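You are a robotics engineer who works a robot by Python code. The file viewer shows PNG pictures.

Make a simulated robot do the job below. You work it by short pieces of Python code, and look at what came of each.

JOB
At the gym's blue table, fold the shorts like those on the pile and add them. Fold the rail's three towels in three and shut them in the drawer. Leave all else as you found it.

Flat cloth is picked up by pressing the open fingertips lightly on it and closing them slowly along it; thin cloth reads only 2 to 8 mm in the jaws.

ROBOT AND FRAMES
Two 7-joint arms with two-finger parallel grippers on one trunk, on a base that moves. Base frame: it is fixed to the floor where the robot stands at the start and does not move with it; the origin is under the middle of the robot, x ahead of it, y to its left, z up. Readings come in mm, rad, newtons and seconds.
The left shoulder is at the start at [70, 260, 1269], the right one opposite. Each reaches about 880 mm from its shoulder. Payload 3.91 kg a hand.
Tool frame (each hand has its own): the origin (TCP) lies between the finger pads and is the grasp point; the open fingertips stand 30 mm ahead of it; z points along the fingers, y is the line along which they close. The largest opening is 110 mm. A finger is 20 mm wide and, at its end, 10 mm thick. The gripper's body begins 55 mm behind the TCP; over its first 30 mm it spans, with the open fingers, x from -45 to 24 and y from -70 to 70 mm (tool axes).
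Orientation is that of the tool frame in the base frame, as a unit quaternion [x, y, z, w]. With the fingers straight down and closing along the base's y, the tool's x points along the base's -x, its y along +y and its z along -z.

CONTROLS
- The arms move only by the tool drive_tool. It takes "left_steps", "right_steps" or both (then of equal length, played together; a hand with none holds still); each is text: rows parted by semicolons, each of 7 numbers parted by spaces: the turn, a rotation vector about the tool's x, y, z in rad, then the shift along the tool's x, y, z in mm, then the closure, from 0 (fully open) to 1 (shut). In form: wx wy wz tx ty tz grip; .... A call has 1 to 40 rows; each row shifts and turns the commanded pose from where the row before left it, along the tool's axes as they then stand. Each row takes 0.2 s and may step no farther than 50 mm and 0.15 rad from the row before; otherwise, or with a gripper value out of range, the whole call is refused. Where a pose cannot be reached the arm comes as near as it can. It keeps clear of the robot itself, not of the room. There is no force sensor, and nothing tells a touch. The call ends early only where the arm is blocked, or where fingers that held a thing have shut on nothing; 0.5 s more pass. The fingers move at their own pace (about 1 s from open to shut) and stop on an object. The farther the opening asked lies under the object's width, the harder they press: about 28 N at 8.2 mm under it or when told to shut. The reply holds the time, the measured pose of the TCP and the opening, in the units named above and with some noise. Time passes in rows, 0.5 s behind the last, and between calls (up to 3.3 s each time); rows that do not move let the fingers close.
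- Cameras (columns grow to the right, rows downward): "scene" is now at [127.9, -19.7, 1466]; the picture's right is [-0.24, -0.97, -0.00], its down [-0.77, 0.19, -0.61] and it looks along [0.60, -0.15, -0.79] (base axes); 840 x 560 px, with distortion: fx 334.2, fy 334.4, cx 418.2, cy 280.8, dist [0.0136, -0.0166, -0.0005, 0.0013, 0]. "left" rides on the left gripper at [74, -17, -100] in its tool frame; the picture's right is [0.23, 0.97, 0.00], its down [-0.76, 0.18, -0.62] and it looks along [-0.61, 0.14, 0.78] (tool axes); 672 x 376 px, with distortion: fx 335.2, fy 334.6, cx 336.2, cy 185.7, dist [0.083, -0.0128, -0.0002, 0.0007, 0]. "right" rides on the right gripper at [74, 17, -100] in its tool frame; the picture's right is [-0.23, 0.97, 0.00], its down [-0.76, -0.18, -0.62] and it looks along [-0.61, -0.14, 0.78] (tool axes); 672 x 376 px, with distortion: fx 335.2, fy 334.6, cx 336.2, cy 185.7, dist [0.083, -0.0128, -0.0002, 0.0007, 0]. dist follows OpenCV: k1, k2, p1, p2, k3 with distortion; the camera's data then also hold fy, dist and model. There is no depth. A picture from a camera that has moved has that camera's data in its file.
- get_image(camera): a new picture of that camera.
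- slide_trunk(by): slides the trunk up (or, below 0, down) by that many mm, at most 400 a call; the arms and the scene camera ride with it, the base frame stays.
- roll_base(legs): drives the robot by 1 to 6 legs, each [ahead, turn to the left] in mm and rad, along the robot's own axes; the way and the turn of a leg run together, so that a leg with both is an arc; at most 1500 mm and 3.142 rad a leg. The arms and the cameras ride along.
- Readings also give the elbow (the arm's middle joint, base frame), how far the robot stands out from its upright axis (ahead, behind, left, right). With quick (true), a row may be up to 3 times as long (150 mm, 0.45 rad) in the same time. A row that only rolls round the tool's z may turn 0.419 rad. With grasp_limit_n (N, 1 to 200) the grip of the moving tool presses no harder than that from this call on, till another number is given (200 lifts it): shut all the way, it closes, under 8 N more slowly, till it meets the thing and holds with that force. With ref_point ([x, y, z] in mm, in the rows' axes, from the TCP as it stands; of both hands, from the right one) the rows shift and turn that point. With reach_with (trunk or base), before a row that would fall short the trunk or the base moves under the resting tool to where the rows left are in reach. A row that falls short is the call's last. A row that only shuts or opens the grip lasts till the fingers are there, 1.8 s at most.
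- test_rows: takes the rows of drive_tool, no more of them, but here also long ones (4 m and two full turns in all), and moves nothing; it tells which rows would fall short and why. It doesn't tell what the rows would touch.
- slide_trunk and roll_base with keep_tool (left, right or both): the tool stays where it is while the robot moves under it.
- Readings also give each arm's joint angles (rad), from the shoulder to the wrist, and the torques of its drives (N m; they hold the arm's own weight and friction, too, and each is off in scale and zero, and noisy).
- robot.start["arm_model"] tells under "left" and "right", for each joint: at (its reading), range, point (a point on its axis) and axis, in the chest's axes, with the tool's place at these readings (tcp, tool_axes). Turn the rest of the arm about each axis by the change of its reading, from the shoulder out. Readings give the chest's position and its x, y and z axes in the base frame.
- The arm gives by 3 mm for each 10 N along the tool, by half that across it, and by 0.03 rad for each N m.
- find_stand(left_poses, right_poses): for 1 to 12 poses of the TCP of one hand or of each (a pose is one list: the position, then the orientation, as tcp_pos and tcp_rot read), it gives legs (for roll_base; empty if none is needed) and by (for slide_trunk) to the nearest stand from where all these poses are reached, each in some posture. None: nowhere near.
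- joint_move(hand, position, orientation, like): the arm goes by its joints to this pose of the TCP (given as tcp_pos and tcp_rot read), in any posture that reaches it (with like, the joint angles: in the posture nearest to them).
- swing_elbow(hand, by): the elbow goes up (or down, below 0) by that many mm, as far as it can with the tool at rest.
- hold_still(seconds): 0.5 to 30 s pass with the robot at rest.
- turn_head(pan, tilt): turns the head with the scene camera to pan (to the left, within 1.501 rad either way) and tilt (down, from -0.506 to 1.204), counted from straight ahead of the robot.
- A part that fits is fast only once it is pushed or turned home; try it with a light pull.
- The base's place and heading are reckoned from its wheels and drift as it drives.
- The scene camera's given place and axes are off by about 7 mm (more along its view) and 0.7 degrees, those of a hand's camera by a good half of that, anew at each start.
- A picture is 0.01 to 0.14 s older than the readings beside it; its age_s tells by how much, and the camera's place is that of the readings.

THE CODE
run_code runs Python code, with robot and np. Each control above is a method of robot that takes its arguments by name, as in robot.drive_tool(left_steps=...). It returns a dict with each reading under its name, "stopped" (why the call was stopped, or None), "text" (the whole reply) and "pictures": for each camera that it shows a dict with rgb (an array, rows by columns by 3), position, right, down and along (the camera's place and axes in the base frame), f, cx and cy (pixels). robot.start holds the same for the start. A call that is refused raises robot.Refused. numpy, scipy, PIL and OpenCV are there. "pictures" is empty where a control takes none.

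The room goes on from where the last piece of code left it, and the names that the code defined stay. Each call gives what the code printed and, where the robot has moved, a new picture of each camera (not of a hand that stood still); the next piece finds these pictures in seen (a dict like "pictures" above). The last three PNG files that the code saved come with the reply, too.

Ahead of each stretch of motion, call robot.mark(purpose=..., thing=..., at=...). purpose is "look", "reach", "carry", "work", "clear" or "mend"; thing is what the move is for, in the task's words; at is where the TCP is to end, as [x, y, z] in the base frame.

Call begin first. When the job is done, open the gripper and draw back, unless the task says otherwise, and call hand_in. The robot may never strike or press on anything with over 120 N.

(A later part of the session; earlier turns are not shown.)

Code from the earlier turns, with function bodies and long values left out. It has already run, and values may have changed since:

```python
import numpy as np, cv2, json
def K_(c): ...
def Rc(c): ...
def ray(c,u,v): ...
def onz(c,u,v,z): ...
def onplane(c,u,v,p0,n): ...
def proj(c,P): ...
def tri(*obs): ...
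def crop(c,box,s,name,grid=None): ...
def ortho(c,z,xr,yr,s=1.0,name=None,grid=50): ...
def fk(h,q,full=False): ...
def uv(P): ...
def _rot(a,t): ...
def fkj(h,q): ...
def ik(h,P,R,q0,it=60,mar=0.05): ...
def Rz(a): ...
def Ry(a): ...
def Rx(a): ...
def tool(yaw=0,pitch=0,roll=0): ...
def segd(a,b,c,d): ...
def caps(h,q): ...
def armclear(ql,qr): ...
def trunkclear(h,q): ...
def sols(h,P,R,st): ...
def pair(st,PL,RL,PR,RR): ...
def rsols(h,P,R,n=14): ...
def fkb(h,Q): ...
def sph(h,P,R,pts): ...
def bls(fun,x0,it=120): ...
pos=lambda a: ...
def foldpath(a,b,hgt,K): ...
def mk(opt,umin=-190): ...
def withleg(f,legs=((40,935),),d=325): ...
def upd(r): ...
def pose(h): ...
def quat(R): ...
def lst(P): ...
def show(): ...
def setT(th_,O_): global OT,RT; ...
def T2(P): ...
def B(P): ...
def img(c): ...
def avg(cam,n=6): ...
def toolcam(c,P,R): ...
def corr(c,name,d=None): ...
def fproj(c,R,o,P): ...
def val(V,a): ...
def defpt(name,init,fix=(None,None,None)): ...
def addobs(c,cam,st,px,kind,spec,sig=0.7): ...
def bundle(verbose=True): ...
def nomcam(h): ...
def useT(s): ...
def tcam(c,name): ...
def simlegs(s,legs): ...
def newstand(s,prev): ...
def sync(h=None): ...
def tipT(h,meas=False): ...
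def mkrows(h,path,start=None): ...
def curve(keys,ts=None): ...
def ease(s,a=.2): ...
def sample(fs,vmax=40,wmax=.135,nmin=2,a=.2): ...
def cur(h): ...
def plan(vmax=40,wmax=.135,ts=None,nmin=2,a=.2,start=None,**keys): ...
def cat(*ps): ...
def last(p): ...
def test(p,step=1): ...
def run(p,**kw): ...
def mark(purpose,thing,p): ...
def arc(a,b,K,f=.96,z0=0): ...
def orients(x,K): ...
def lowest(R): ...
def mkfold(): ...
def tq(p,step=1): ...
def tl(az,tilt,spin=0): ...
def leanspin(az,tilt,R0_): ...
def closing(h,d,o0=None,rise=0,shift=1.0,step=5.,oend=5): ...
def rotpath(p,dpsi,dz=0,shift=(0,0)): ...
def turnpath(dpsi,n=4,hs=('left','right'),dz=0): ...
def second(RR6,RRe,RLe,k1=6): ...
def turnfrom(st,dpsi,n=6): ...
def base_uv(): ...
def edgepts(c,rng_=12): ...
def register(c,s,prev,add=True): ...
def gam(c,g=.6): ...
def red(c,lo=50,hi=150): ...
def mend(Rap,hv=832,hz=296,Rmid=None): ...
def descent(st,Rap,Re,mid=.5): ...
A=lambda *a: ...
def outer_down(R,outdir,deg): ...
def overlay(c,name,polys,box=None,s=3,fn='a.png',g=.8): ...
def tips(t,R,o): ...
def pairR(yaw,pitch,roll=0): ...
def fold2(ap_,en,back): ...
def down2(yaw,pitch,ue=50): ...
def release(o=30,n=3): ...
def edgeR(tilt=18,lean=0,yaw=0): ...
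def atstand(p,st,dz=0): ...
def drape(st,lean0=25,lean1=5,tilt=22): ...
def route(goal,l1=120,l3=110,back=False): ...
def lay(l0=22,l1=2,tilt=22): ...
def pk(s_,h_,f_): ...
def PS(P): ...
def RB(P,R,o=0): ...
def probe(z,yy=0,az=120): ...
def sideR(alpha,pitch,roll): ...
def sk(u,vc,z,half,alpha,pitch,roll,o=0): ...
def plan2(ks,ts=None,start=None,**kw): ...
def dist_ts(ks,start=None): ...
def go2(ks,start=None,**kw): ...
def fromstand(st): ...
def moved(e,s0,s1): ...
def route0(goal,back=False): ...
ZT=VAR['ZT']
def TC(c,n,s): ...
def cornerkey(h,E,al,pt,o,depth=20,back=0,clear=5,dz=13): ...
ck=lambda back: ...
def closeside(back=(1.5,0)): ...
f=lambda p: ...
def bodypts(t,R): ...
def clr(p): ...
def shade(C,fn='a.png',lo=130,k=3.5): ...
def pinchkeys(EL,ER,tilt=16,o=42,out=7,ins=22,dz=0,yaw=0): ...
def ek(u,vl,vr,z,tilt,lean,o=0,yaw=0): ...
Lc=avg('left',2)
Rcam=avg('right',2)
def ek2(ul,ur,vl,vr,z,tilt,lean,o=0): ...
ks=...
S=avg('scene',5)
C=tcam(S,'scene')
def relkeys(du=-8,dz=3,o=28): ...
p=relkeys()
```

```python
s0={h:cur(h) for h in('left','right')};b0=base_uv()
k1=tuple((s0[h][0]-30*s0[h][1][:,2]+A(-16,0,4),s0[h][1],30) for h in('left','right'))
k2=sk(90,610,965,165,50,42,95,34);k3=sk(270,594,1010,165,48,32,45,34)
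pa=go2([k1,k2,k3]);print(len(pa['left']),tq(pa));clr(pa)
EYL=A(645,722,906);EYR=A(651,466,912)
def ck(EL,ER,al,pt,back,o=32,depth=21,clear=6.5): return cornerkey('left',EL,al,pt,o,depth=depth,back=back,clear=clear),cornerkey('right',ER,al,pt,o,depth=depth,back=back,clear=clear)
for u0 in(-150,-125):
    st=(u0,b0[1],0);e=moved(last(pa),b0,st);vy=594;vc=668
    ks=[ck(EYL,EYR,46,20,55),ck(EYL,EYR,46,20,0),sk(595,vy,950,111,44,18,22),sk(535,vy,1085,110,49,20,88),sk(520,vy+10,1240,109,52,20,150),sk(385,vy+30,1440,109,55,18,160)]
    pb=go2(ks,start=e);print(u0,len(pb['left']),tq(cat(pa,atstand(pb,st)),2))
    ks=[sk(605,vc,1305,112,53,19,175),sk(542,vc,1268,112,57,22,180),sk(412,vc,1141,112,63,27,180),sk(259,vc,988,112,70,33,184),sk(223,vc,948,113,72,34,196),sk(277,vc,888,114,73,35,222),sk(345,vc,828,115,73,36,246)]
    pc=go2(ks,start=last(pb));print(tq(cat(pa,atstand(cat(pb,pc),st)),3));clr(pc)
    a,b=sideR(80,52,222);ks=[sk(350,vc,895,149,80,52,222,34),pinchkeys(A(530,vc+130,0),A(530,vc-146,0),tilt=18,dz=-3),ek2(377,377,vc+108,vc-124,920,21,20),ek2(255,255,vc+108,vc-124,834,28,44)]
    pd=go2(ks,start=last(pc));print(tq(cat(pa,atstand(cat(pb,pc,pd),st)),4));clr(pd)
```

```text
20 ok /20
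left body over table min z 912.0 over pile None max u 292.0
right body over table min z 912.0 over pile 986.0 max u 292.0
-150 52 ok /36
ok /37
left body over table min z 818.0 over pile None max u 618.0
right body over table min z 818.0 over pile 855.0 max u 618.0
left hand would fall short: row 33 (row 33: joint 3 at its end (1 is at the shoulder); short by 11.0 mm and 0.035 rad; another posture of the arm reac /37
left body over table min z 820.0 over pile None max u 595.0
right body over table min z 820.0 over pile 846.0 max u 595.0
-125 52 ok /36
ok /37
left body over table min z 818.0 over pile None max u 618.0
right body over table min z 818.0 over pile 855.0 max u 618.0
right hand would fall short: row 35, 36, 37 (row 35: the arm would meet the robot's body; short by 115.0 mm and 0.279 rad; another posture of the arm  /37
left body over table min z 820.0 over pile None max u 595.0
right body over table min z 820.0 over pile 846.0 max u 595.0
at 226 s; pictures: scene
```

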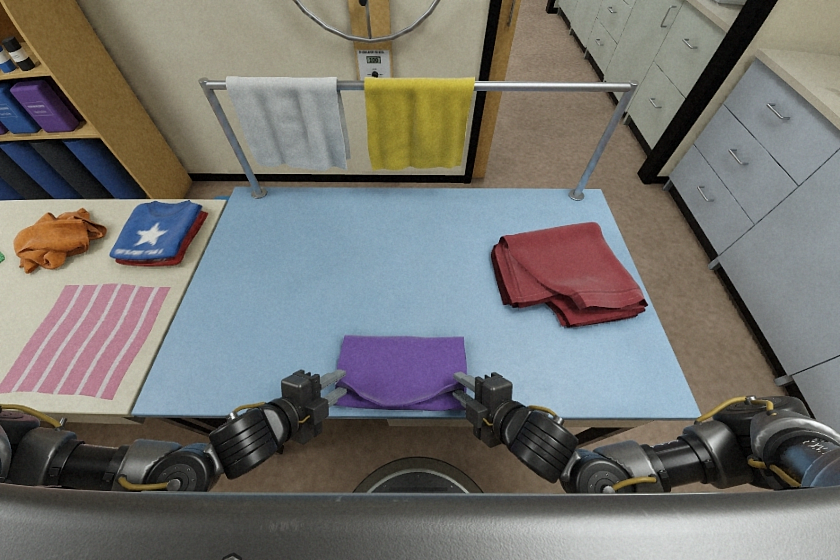

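```python
def seq(st,vy,vc,EL_,ER_,e,pre,uh=530,verbose=True):
    d=uh-530
    ks=[ck(EL_,ER_,46,20,55),ck(EL_,ER_,46,20,0),sk(595,vy,950,111,44,18,22),sk(535,vy,1085,110,49,20,88),sk(520,vy+10,1240,109,52,20,150),sk(385,vy+40,1440,109,55,18,160)]
    pb=go2(ks,start=e);print(st,'rail',tq(cat(pre,atstand(pb,st)),2)[:100])
    ks=[sk(605+d,vc,1305,112,53,19,175),sk(542+d,vc,1268,112,57,22,180),sk(412+d,vc,1141,112,63,27,180),sk(259+d,vc,988,112,70,33,184),sk(223+d,vc,948,113,72,35,196),sk(277+d,vc,888,114,73,38,222),sk(345+d,vc,828,115,73,41,246)]
    pc=go2(ks,start=last(pb));print(' fold1',tq(cat(pre,atstand(cat(pb,pc),st)),3)[:100])
    ks=[sk(350+d,vc,895,149,80,54,222,34),pinchkeys(A(530+d,vc+130,0),A(530+d,vc-146,0),tilt=20,dz=-3),ek2(377+d,377+d,vc+108,vc-124,920,22,18),ek2(252+d,252+d,vc+108,vc-124,836,30,40)]
    pd=go2(ks,start=last(pc));print(' fold2',tq(cat(pre,atstand(cat(pb,pc,pd),st)),4)[:100])
    if verbose: clr(cat(pc,pd))
for st in((-140,650,0),(-125,650,0),(-135,670,0)):
    seq(st,594,685,EYL,EYR,moved(last(pa),b0,st),pa)
```

```text
(-140, 650, 0) rail ok /37
 fold1 ok /38
 fold2 ok /37
left body over table min z 828.0 over pile None max u 619.0
right body over table min z 828.0 over pile 882.0 max u 619.0
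(-125, 650, 0) rail ok /37
 fold1 ok /38
 fold2 ok /37
left body over table min z 828.0 over pile None max u 619.0
right body over table min z 828.0 over pile 882.0 max u 619.0
(-135, 670, 0) rail ok /36
 fold1 ok /37
 fold2 ok /37
left body over table min z 828.0 over pile None max u 619.0
right body over table min z 828.0 over pile 882.0 max u 619.0
at 226 s; pictures: scene
```

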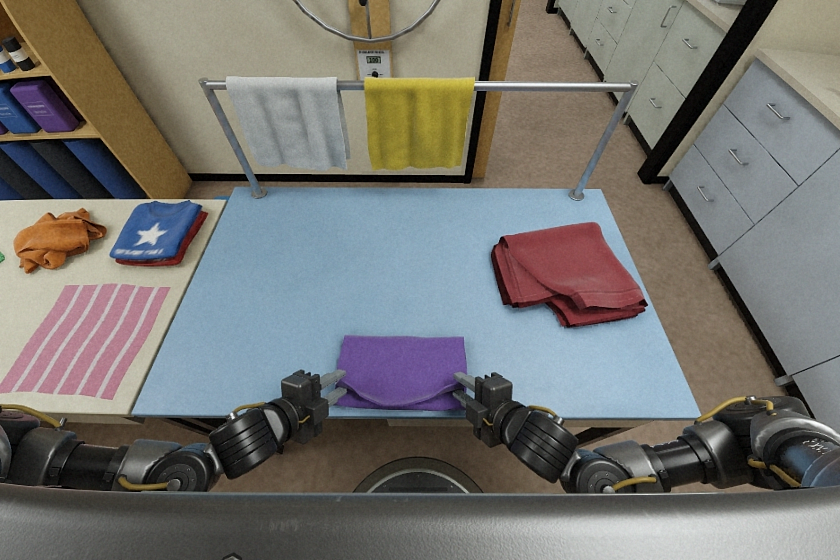

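```python
k2=sk(90,590,965,165,50,42,95,34);k3=sk(270,560,1010,165,48,32,45,34)
pa=go2([k1,k2,k3]);print(tq(pa))
mark('clear','purple towel',pa);run(pa)
S=avg('scene',5);C=tcam(S,'scene');ortho(C,ZT+20,(-80,350),(380,900),2,'a.png');crop(gam(S,.8),(280,280,520,450),4.5,'b.png',20)
```

```text
ok /20
left tip [ 270.8  725.1 1008.4] err [ 0.8  0.1 -1.6] rot err 0.004 open 34.1 q [1.22, 0.91, -1.78, 2.03, -0.1, -0.4, -1.03] elbow [  23.8 1124.1 1243. ]
right tip [ 272.   395.1 1008.7] err [ 2.   0.1 -1.3] rot err 0.006 open 34.0 q [1.4, 0.98, -2.04, 2.01, 0.02, -0.27, -1.01] elbow [  12.    24.7 1283. ]
rows 20 t 230.3 chest z 1338.1
at 230 s; pictures: scene, right, left, a.png, b.png
```

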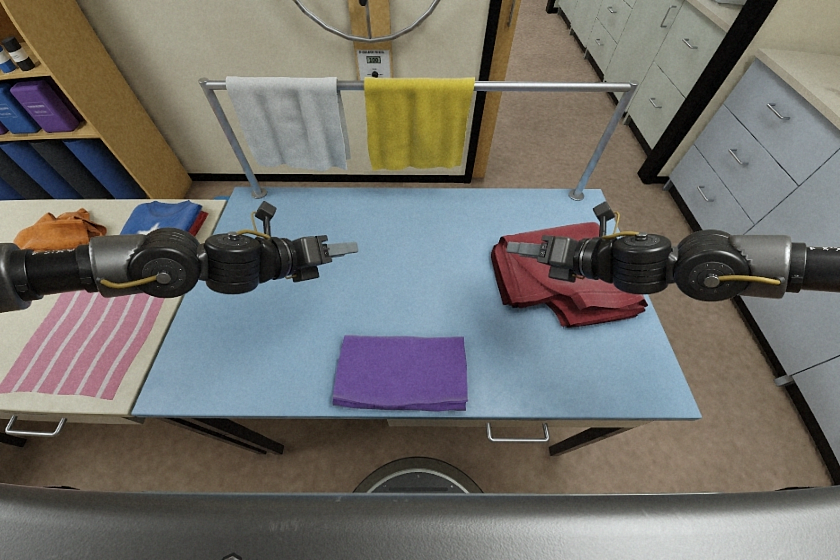

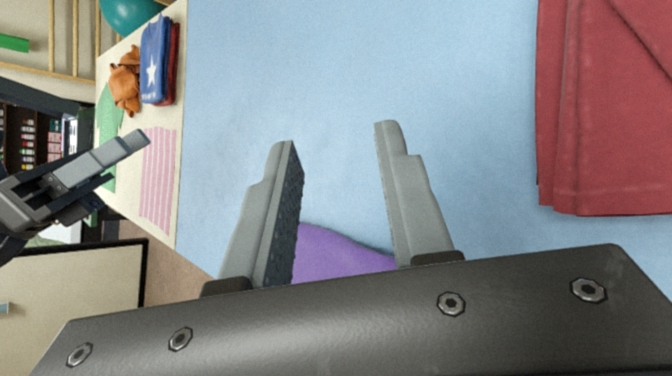

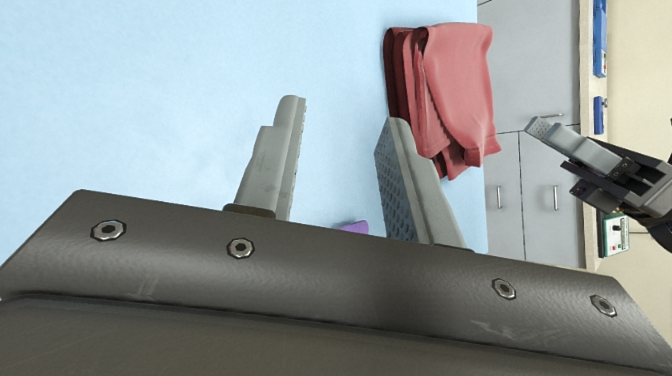

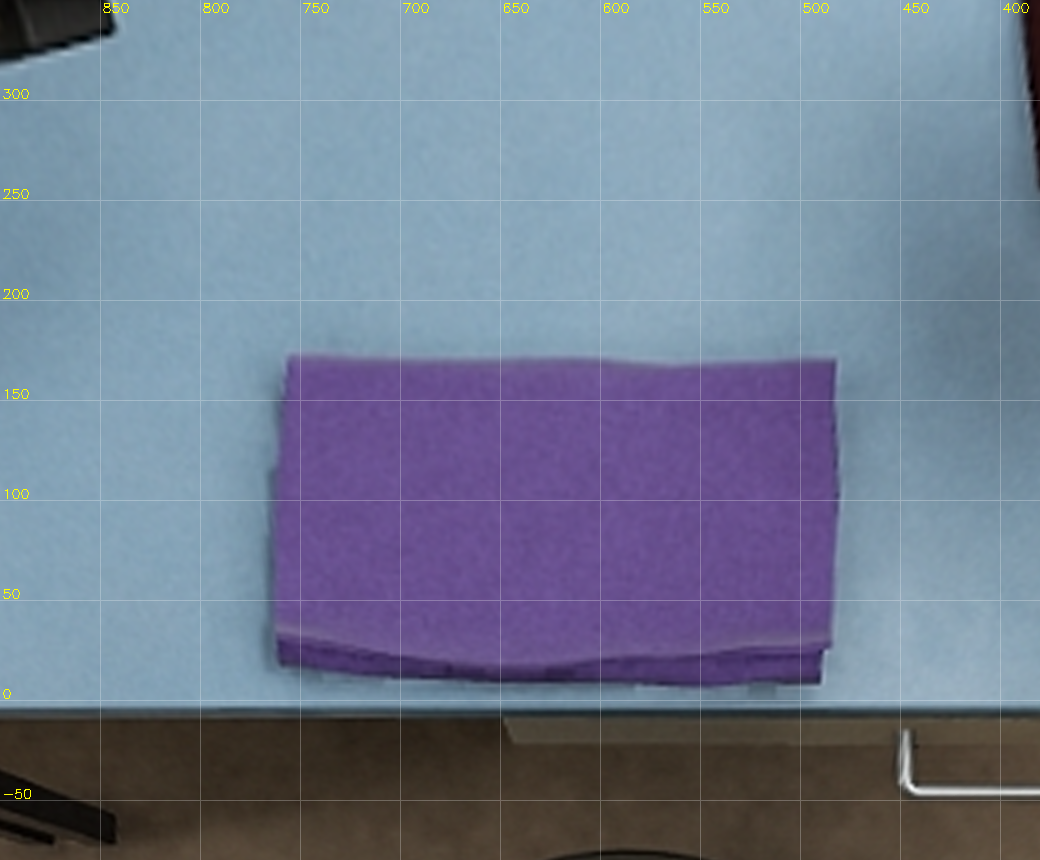

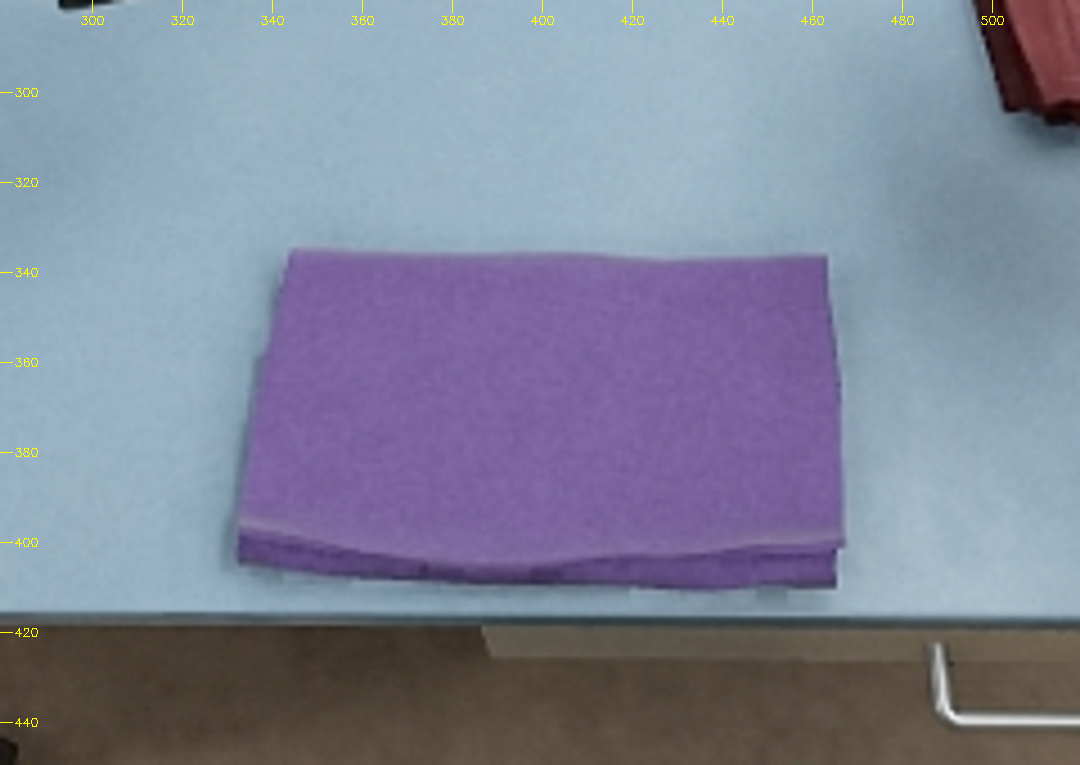

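```python
S11=S;C11=C
legs=route(A(-135,655,0),l1=70,l3=70)
robot.mark(purpose='reach',thing='yellow towel',at=lst(B(A(640,466,925))))
r=upd(robot.roll_base(legs=legs));S=avg('scene',6);register(S,'s12','s11');sync();show()
C=tcam(S,'scene');crop(gam(S,.8),(360,100,560,260),5,'a.png',10);crop(gam(S11,.8),(340,60,500,190),6,'b.png',10)
```

```text
[[70.0, 0.7455], [30.6, 0.0], [70.0, -0.7449]] [array([-221.2,  609.4,   42.7]), array([-198.7,  630.1,   42.7]), array([-135.,  655.,   -0.])]
reg s12 [-20.46, 601.95, -494.63] {'F': (0, 0.0), 'B': (34, 0.0), 'R': (12, 0.0), 'L': (14, -0.01)} base [-136.4  655.9   -0.4]
t 235.3 base [702.9, 166.3, -0.367] chest [703.4, 167.6, 1338.1]
left tcp [1263.9  125.2 1024.1] uv [ 403.6  812.1 1024.1] z [0.56, -0.64, -0.53] y [-0.28, -0.75, 0.6] open 34.1 q [1.22, 0.91, -1.78, 2.03, -0.1, -0.4, -1.03]
right tcp [1133.7 -219.4 1024.9] uv [ 402.   443.7 1024.9] z [0.57, 0.62, -0.53] y [0.26, -0.76, -0.6] open 34.0 q [1.39, 0.98, -2.04, 2.01, 0.02, -0.28, -1.02]
at 235 s; pictures: scene, right, left, a.png, b.png
```

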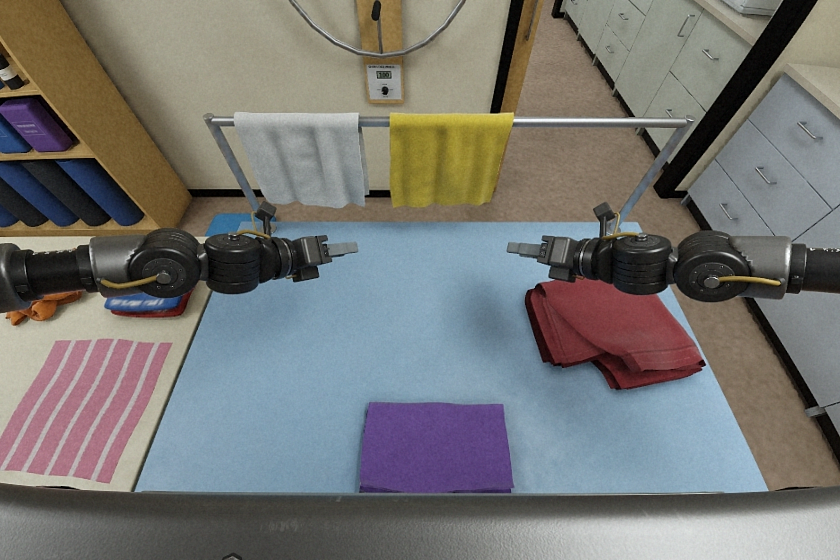

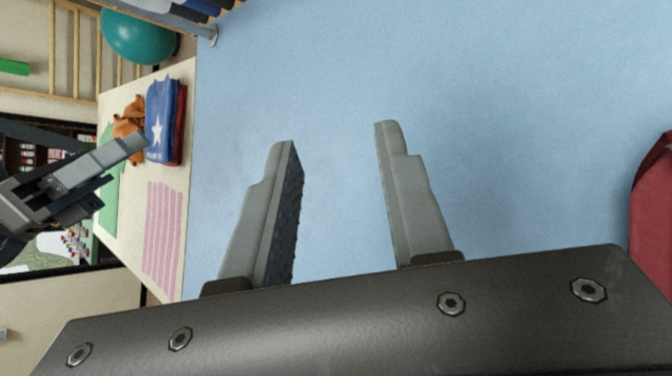

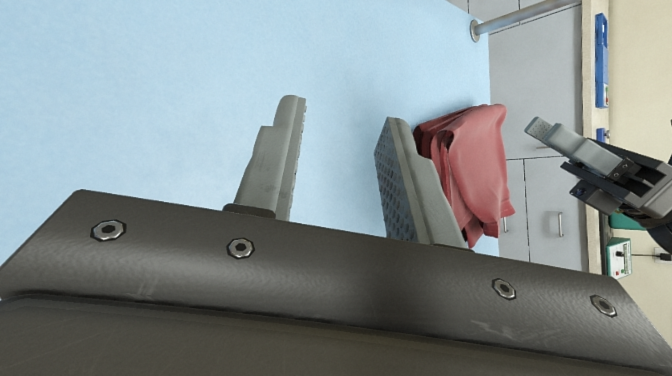

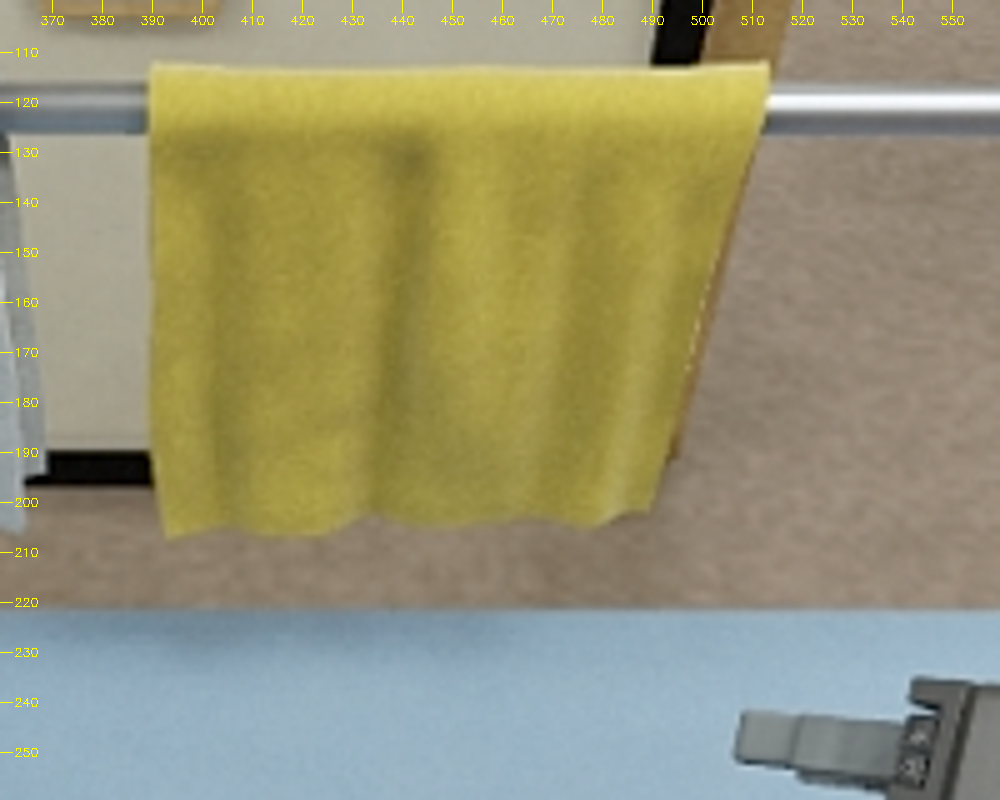

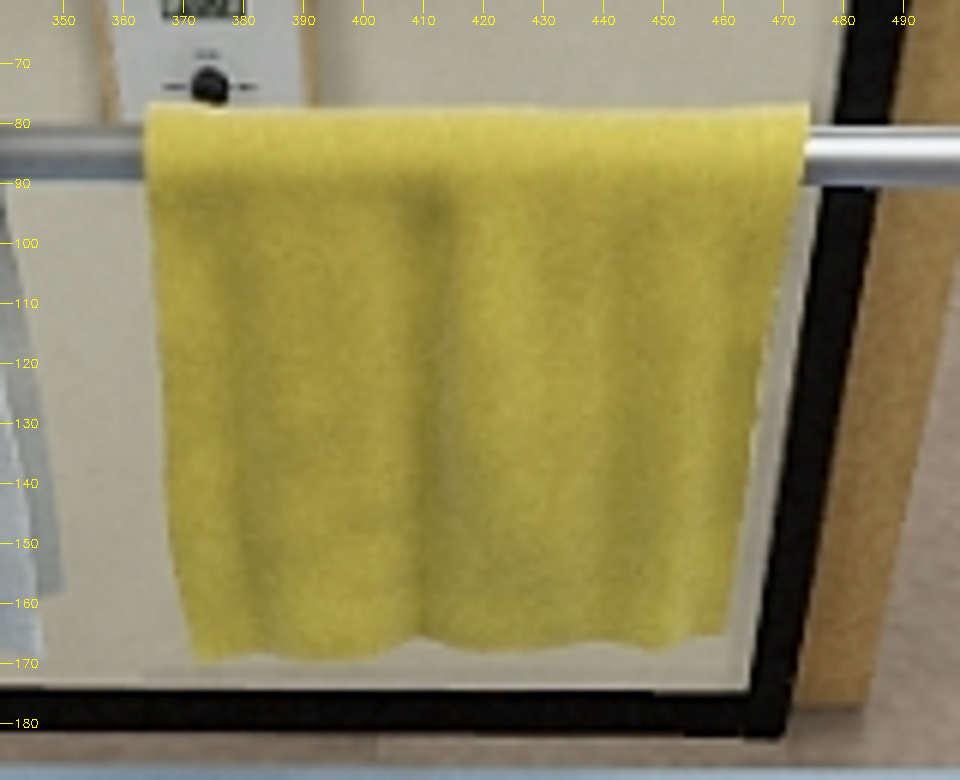

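```python
C12=C;S12=S
a=tri((C12,393,206.7),(C11,372.4,169.7));b=tri((C12,489.3,202),(C11,460,165));print(a,b)
EYL=(a[0]+A(645,722,906))/2;EYR=(b[0]+A(651,466,912))/2
p=go2([ck(EYL,EYR,46,20,55)],a=.3);print(tq(p));clr(p)
mark('reach','yellow towel',p);run(p)
Lc=avg('left',3);Rcam=avg('right',3);CL=tcam(Lc,'left');CR=tcam(Rcam,'right')
print(proj(CL,EYL),proj(CR,EYR))
crop(gam(Lc,.8),(200,0,480,200),3.5,'a.png',20);crop(gam(Rcam,.8),(200,0,480,200),3.5,'b.png',20)
```

```text
(array([645.2, 719.3, 905.5]), [0.3, 0.3]) (array([642.9, 470.8, 924.6]), [0.5, 0.5])
ok /9
left body over table min z 907.0 over pile None max u 618.0
right body over table min z 919.0 over pile 919.0 max u 619.0
left tip [616.5 735.6 937.7] err [-0.4 -0.5  0.1] rot err 0.003 open 31.1 q [1.12, 0.4, -1.85, 1.03, 0.23, 0.1, -1.74] elbow [ 256.3 1035.5 1175. ]
right tip [618.4 453.  949.9] err [-0.4  0.1 -0.2] rot err 0.003 open 31.0 q [1.2, 0.55, -2.03, 0.98, 0.38, 0.29, -1.6] elbow [ 239.   217.9 1202. ]
rows 9 t 237.5 chest z 1338.5
[[316.9 117.3]] [[363.2 137.4]]
at 238 s; pictures: scene, right, left, a.png, b.png
```

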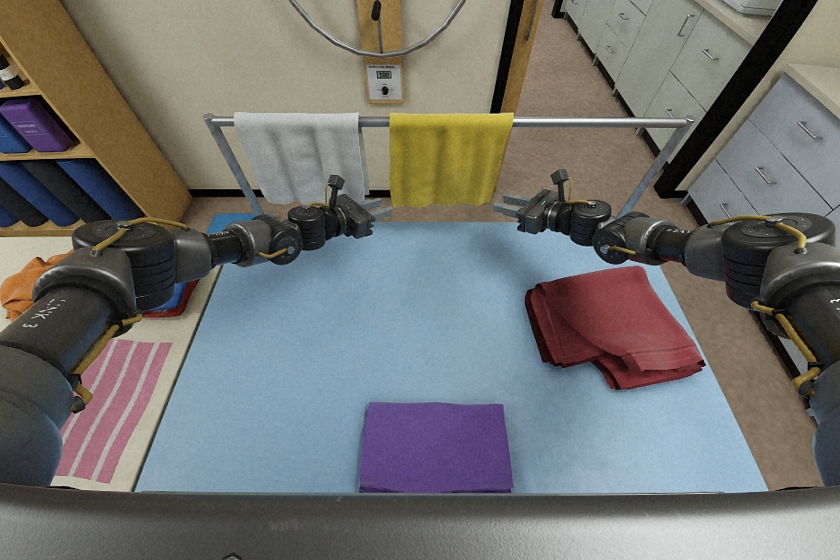

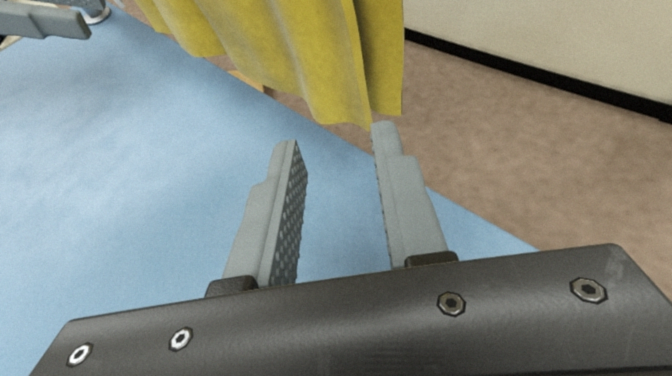

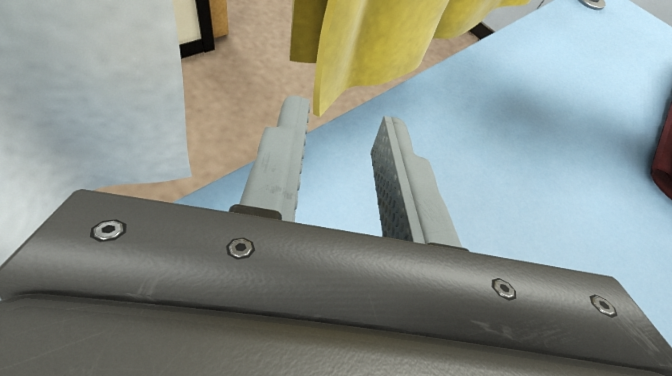

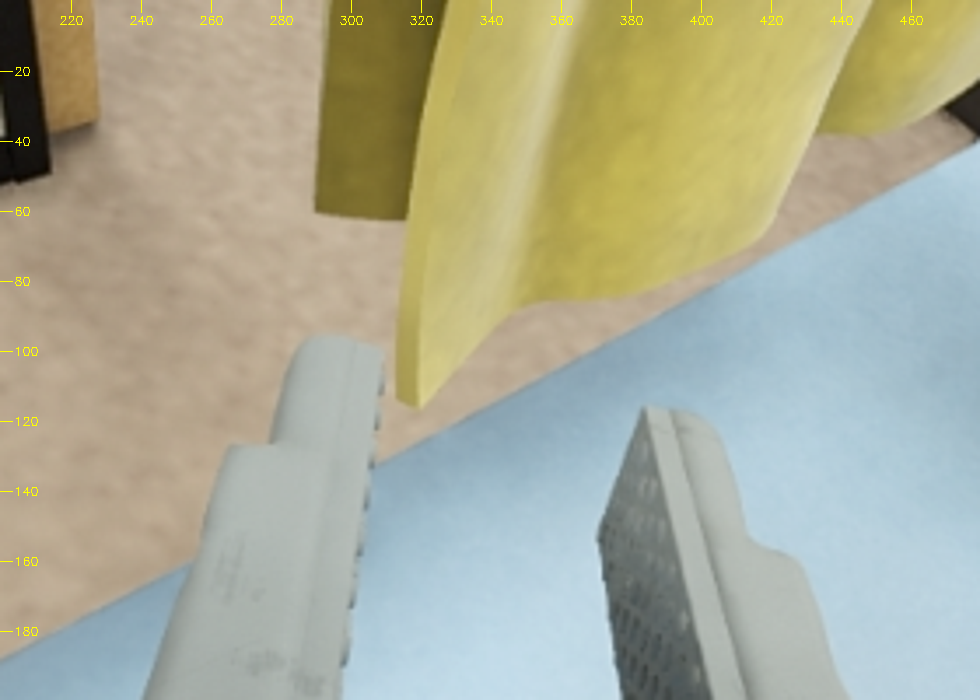

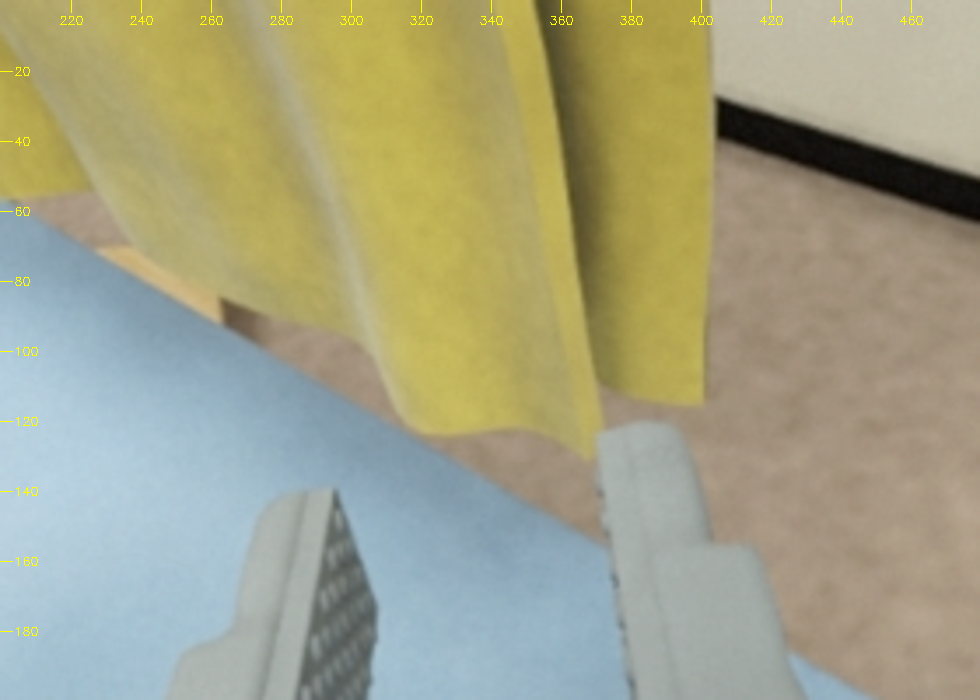

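```python
a=tri((C12,393,206.7),(C11,372.4,169.7),(CL,317,115.5));b=tri((C12,489.3,202),(C11,460,165),(CR,369,130.5));print(a,b)
a=tri((C12,393,206.7),(CL,317,115.5));b=tri((C12,489.3,202),(CR,369,130.5));print(a,b)
EYL,EYR=a[0],b[0]
for u in(680,690,700): print('back',onplane(CL,290,60,A(u,0,0),A(1,0,0)),onplane(CR,401,115.5,A(u,0,0),A(1,0,0)))
print('hem L',[onz(CL,x,y,EYL[2]+3).round().tolist() for x,y in((347,88),(375,85),(418,66))])
print('hem R',[onz(CR,x,y,EYR[2]+2).round().tolist() for x,y in((347,122),(320,124),(303,98))])
k=ck(EYL,EYR,42,20,0);p=go2([k],a=.35,vmax=16);print(tq(p),k[0][0],k[1][0]);clr(p)
```

```text
(array([646.3, 719.4, 904.8]), [0.5, 0.2, 0.3]) (array([652.3, 468.9, 917.2]), [1.3, 0.6, 0.7])
(array([646.2, 719.5, 904.9]), [0.4, 0.4]) (array([652.4, 468.9, 916.7]), [1.0, 1.0])
back [680.  713.9 915.5] [680.  467.8 904.5]
back [690.  704.9 904.4] [690.  476.1 890. ]
back [700.  695.8 893.2] [700.  484.4 875.5]
hem L [[652.0, 691.0, 908.0], [645.0, 673.0, 908.0], [643.0, 633.0, 908.0]]
hem R [[650.0, 484.0, 919.0], [641.0, 497.0, 919.0], [651.0, 522.0, 919.0]]
ok /6 [655.4 698.4 917.9] [661.6 490.  929.7]
left body over table min z 887.0 over pile None max u 649.0
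right body over table min z 899.0 over pile 914.0 max u 655.0
at 238 s; pictures: scene
```

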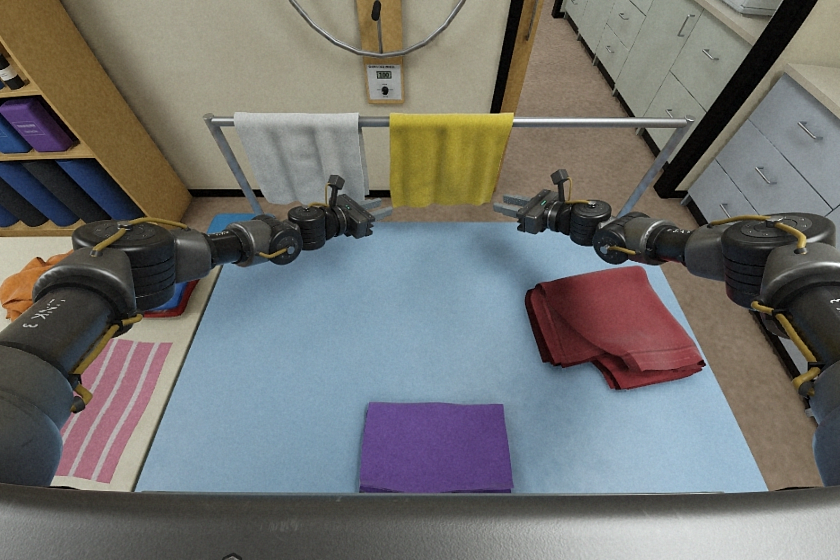

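```python
def ck2(back): return cornerkey('left',EYL,43,20,32,depth=22,back=back,clear=6.5),cornerkey('right',EYR,45,20,39,depth=22,back=back,clear=6.5)
p=go2([ck2(28),ck2(0)],a=.35,vmax=16);print(tq(p))
mark('reach','yellow towel',p);run(p)
Lc=avg('left',2);Rcam=avg('right',2)
crop(gam(Lc,.8),(200,40,480,260),3,'a.png',20);crop(gam(Rcam,.8),(200,40,480,260),3,'b.png',20)
```

```text
ok /6
left tip [655.3 697.2 917.9] err [-0.4 -0.3 -0. ] rot err 0.007 open 31.1 q [1.07, 0.18, -1.81, 0.65, 0.22, 0.2, -1.7] elbow [ 263.1  951.6 1151. ]
right tip [658.5 494.  929.5] err [-0.2  0.3 -0.2] rot err 0.004 open 38.0 q [1.11, 0.33, -1.95, 0.61, 0.35, 0.41, -1.56] elbow [ 255.5  296.6 1166. ]
rows 6 t 239.3 chest z 1338.5
at 240 s; pictures: scene, right, left, a.png, b.png
```

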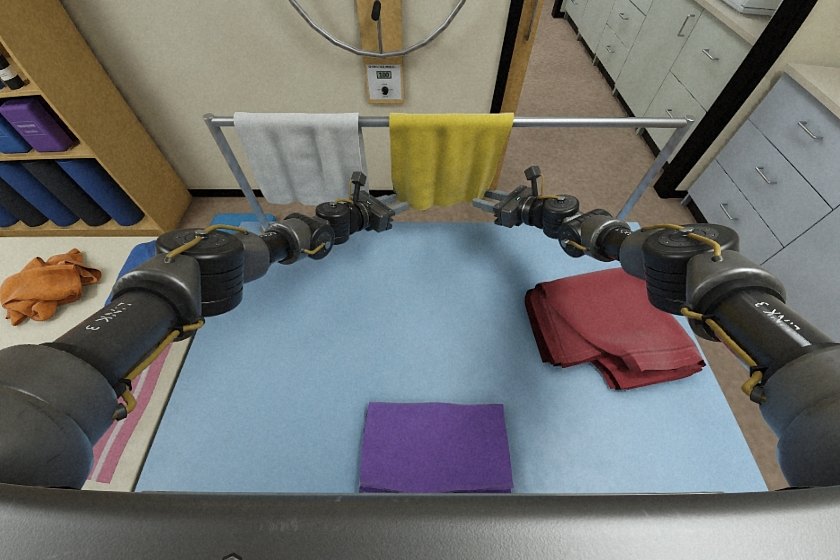

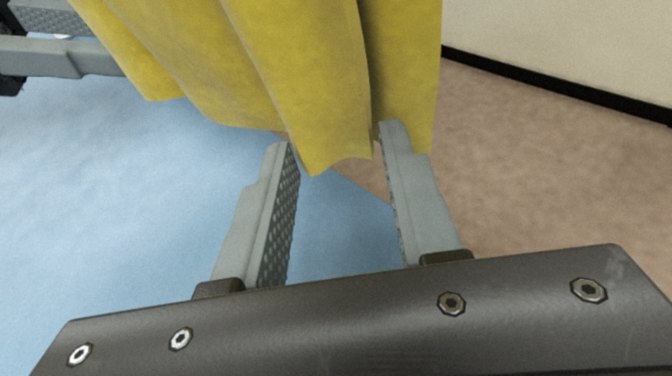

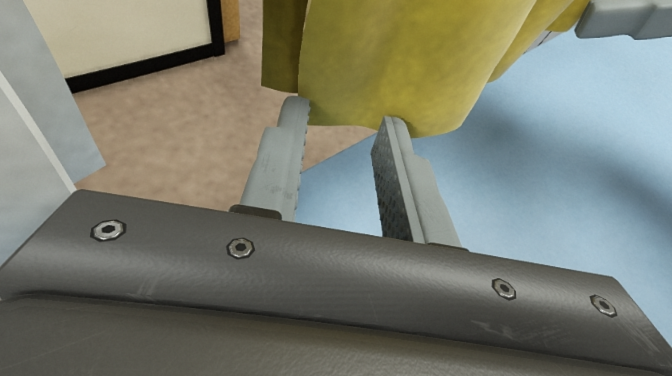

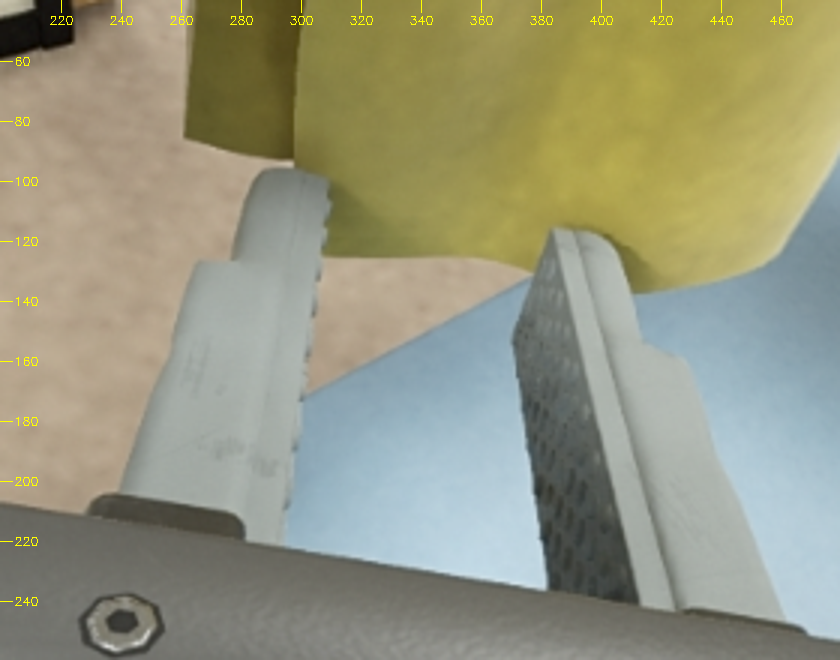

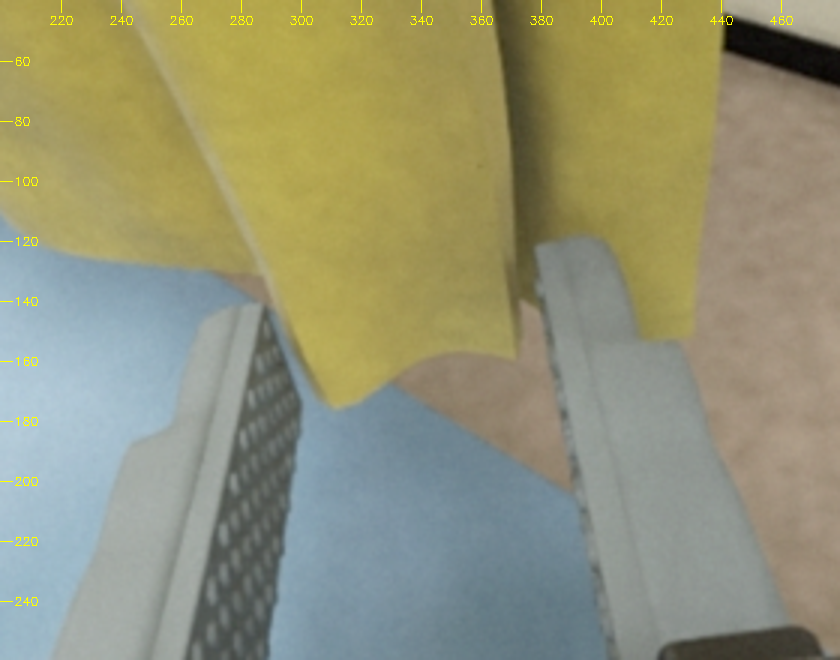

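```python
def ck3(back,o=50,clear=11.5,depth=22): return cornerkey('left',EYL,43,20,o,depth=depth,back=back,clear=clear),cornerkey('right',EYR,45,20,o,depth=depth,back=back,clear=clear)
p=go2([ck3(40)],a=.35,vmax=16);print(tq(p))
mark('mend','yellow towel',p);run(p)
S=avg('scene',4);C=tcam(S,'scene');Lc=avg('left',3);Rcam=avg('right',3);CL=tcam(Lc,'left');CR=tcam(Rcam,'right')
print(proj(CL,EYL),proj(CR,EYR),proj(C,EYL),proj(C,EYR))
crop(gam(Lc,.8),(200,0,480,200),3.5,'a.png',20);crop(gam(Rcam,.8),(200,0,480,200),3.5,'b.png',20);crop(gam(S,.8),(350,160,530,240),6,'c.png',10)
```

```text
ok /4
left tip [625.5 720.3 931.2] err [-0.1  0.  -0.4] rot err 0.003 open 50.8 q [1.1, 0.35, -1.83, 0.98, 0.23, 0.05, -1.74] elbow [ 258.3 1016.  1166. ]
right tip [631.8 467.9 943.1] err [ 0.   0.5 -0.3] rot err 0.003 open 51.0 q [1.17, 0.49, -2.0, 0.9, 0.36, 0.29, -1.59] elbow [ 245.2  238.4 1192. ]
rows 4 t 241.4 chest z 1338.5
[[308.8 130.2]] [[372.4 152.4]] [[393.  206.6]] [[489.1 201.7]]
at 242 s; pictures: scene, right, left, a.png, b.png, c.png
```

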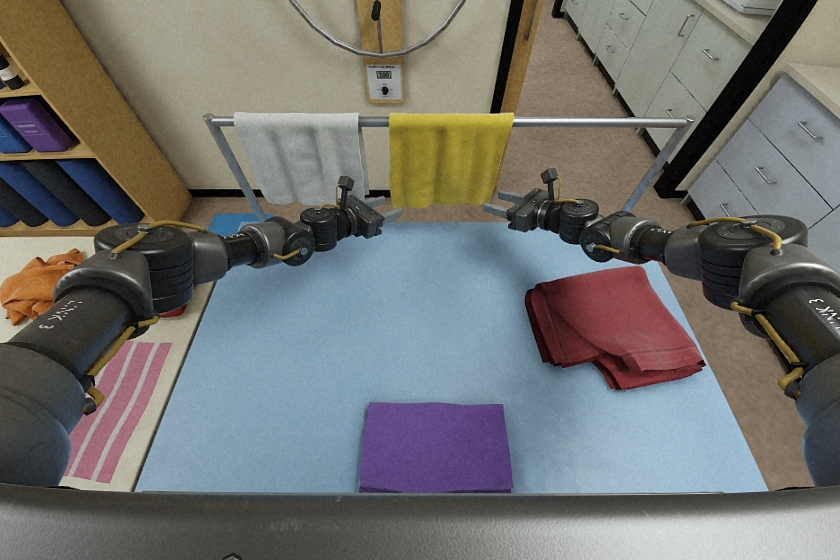

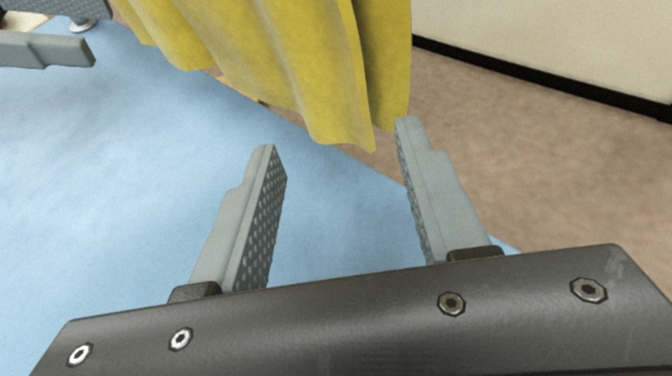

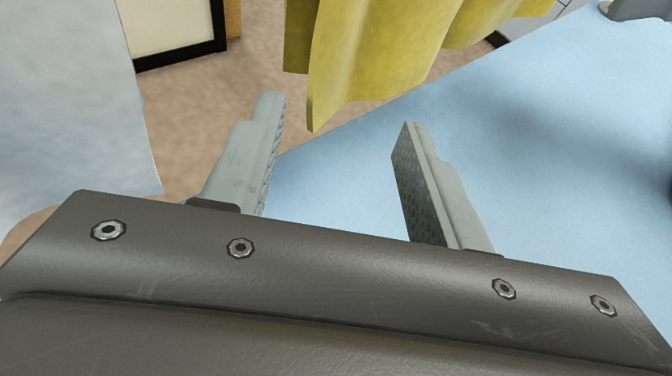

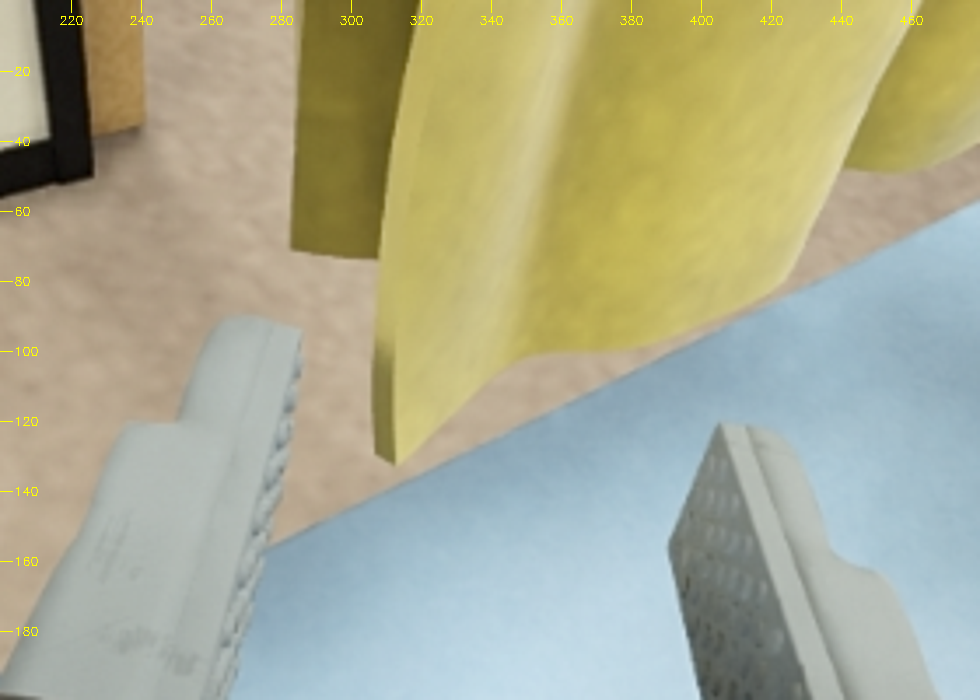

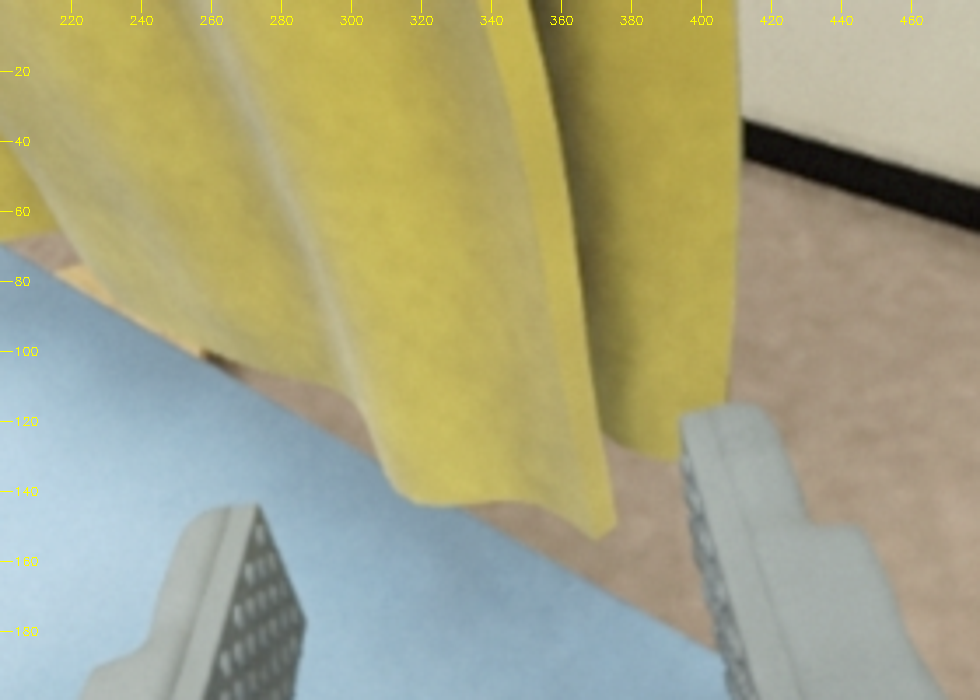

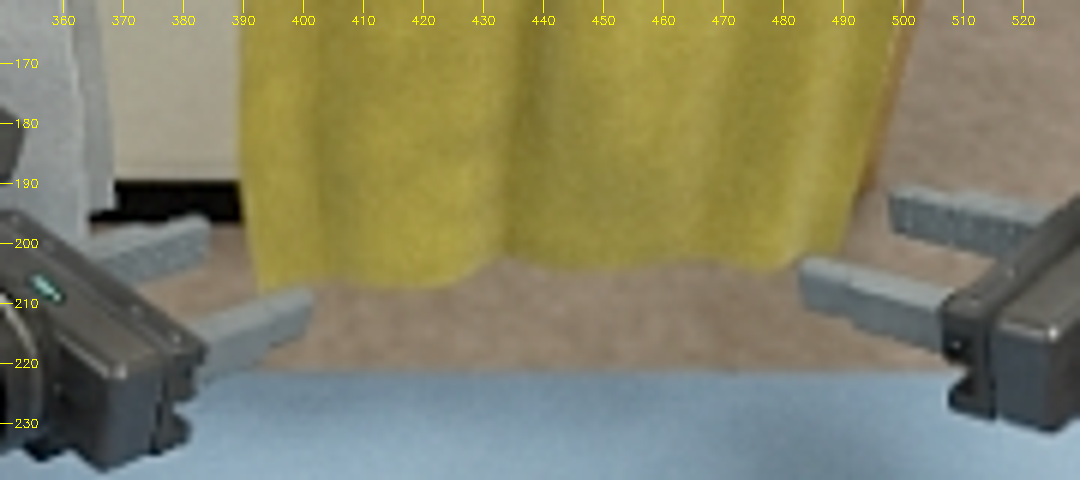

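```python
p=go2([ck3(0)],a=.35,vmax=11);print(tq(p))
mark('mend','yellow towel',p);run(p)
S=avg('scene',4);C=tcam(S,'scene');Lc=avg('left',3);Rcam=avg('right',3);CL=tcam(Lc,'left');CR=tcam(Rcam,'right')
print(proj(CL,EYL),proj(CR,EYR))
crop(gam(Lc,.8),(200,40,480,260),3,'a.png',20);crop(gam(Rcam,.8),(200,40,480,260),3,'b.png',20);crop(gam(S,.8),(350,160,530,240),6,'c.png',10)
```

```text
ok /6
left tip [652.3 694.2 917.9] err [-0.7 -0.4 -0.1] rot err 0.005 open 50.8 q [1.07, 0.19, -1.8, 0.68, 0.21, 0.18, -1.71] elbow [ 263.   954.7 1151. ]
right tip [658.  494.5 929.4] err [-0.4  0.4 -0.3] rot err 0.003 open 51.0 q [1.11, 0.34, -1.95, 0.62, 0.34, 0.4, -1.56] elbow [ 255.3  294.4 1167. ]
rows 6 t 243.9 chest z 1338.5
[[301.8 176.2]] [[380.4 202.5]]
at 244 s; pictures: scene, right, left, a.png, b.png, c.png
```

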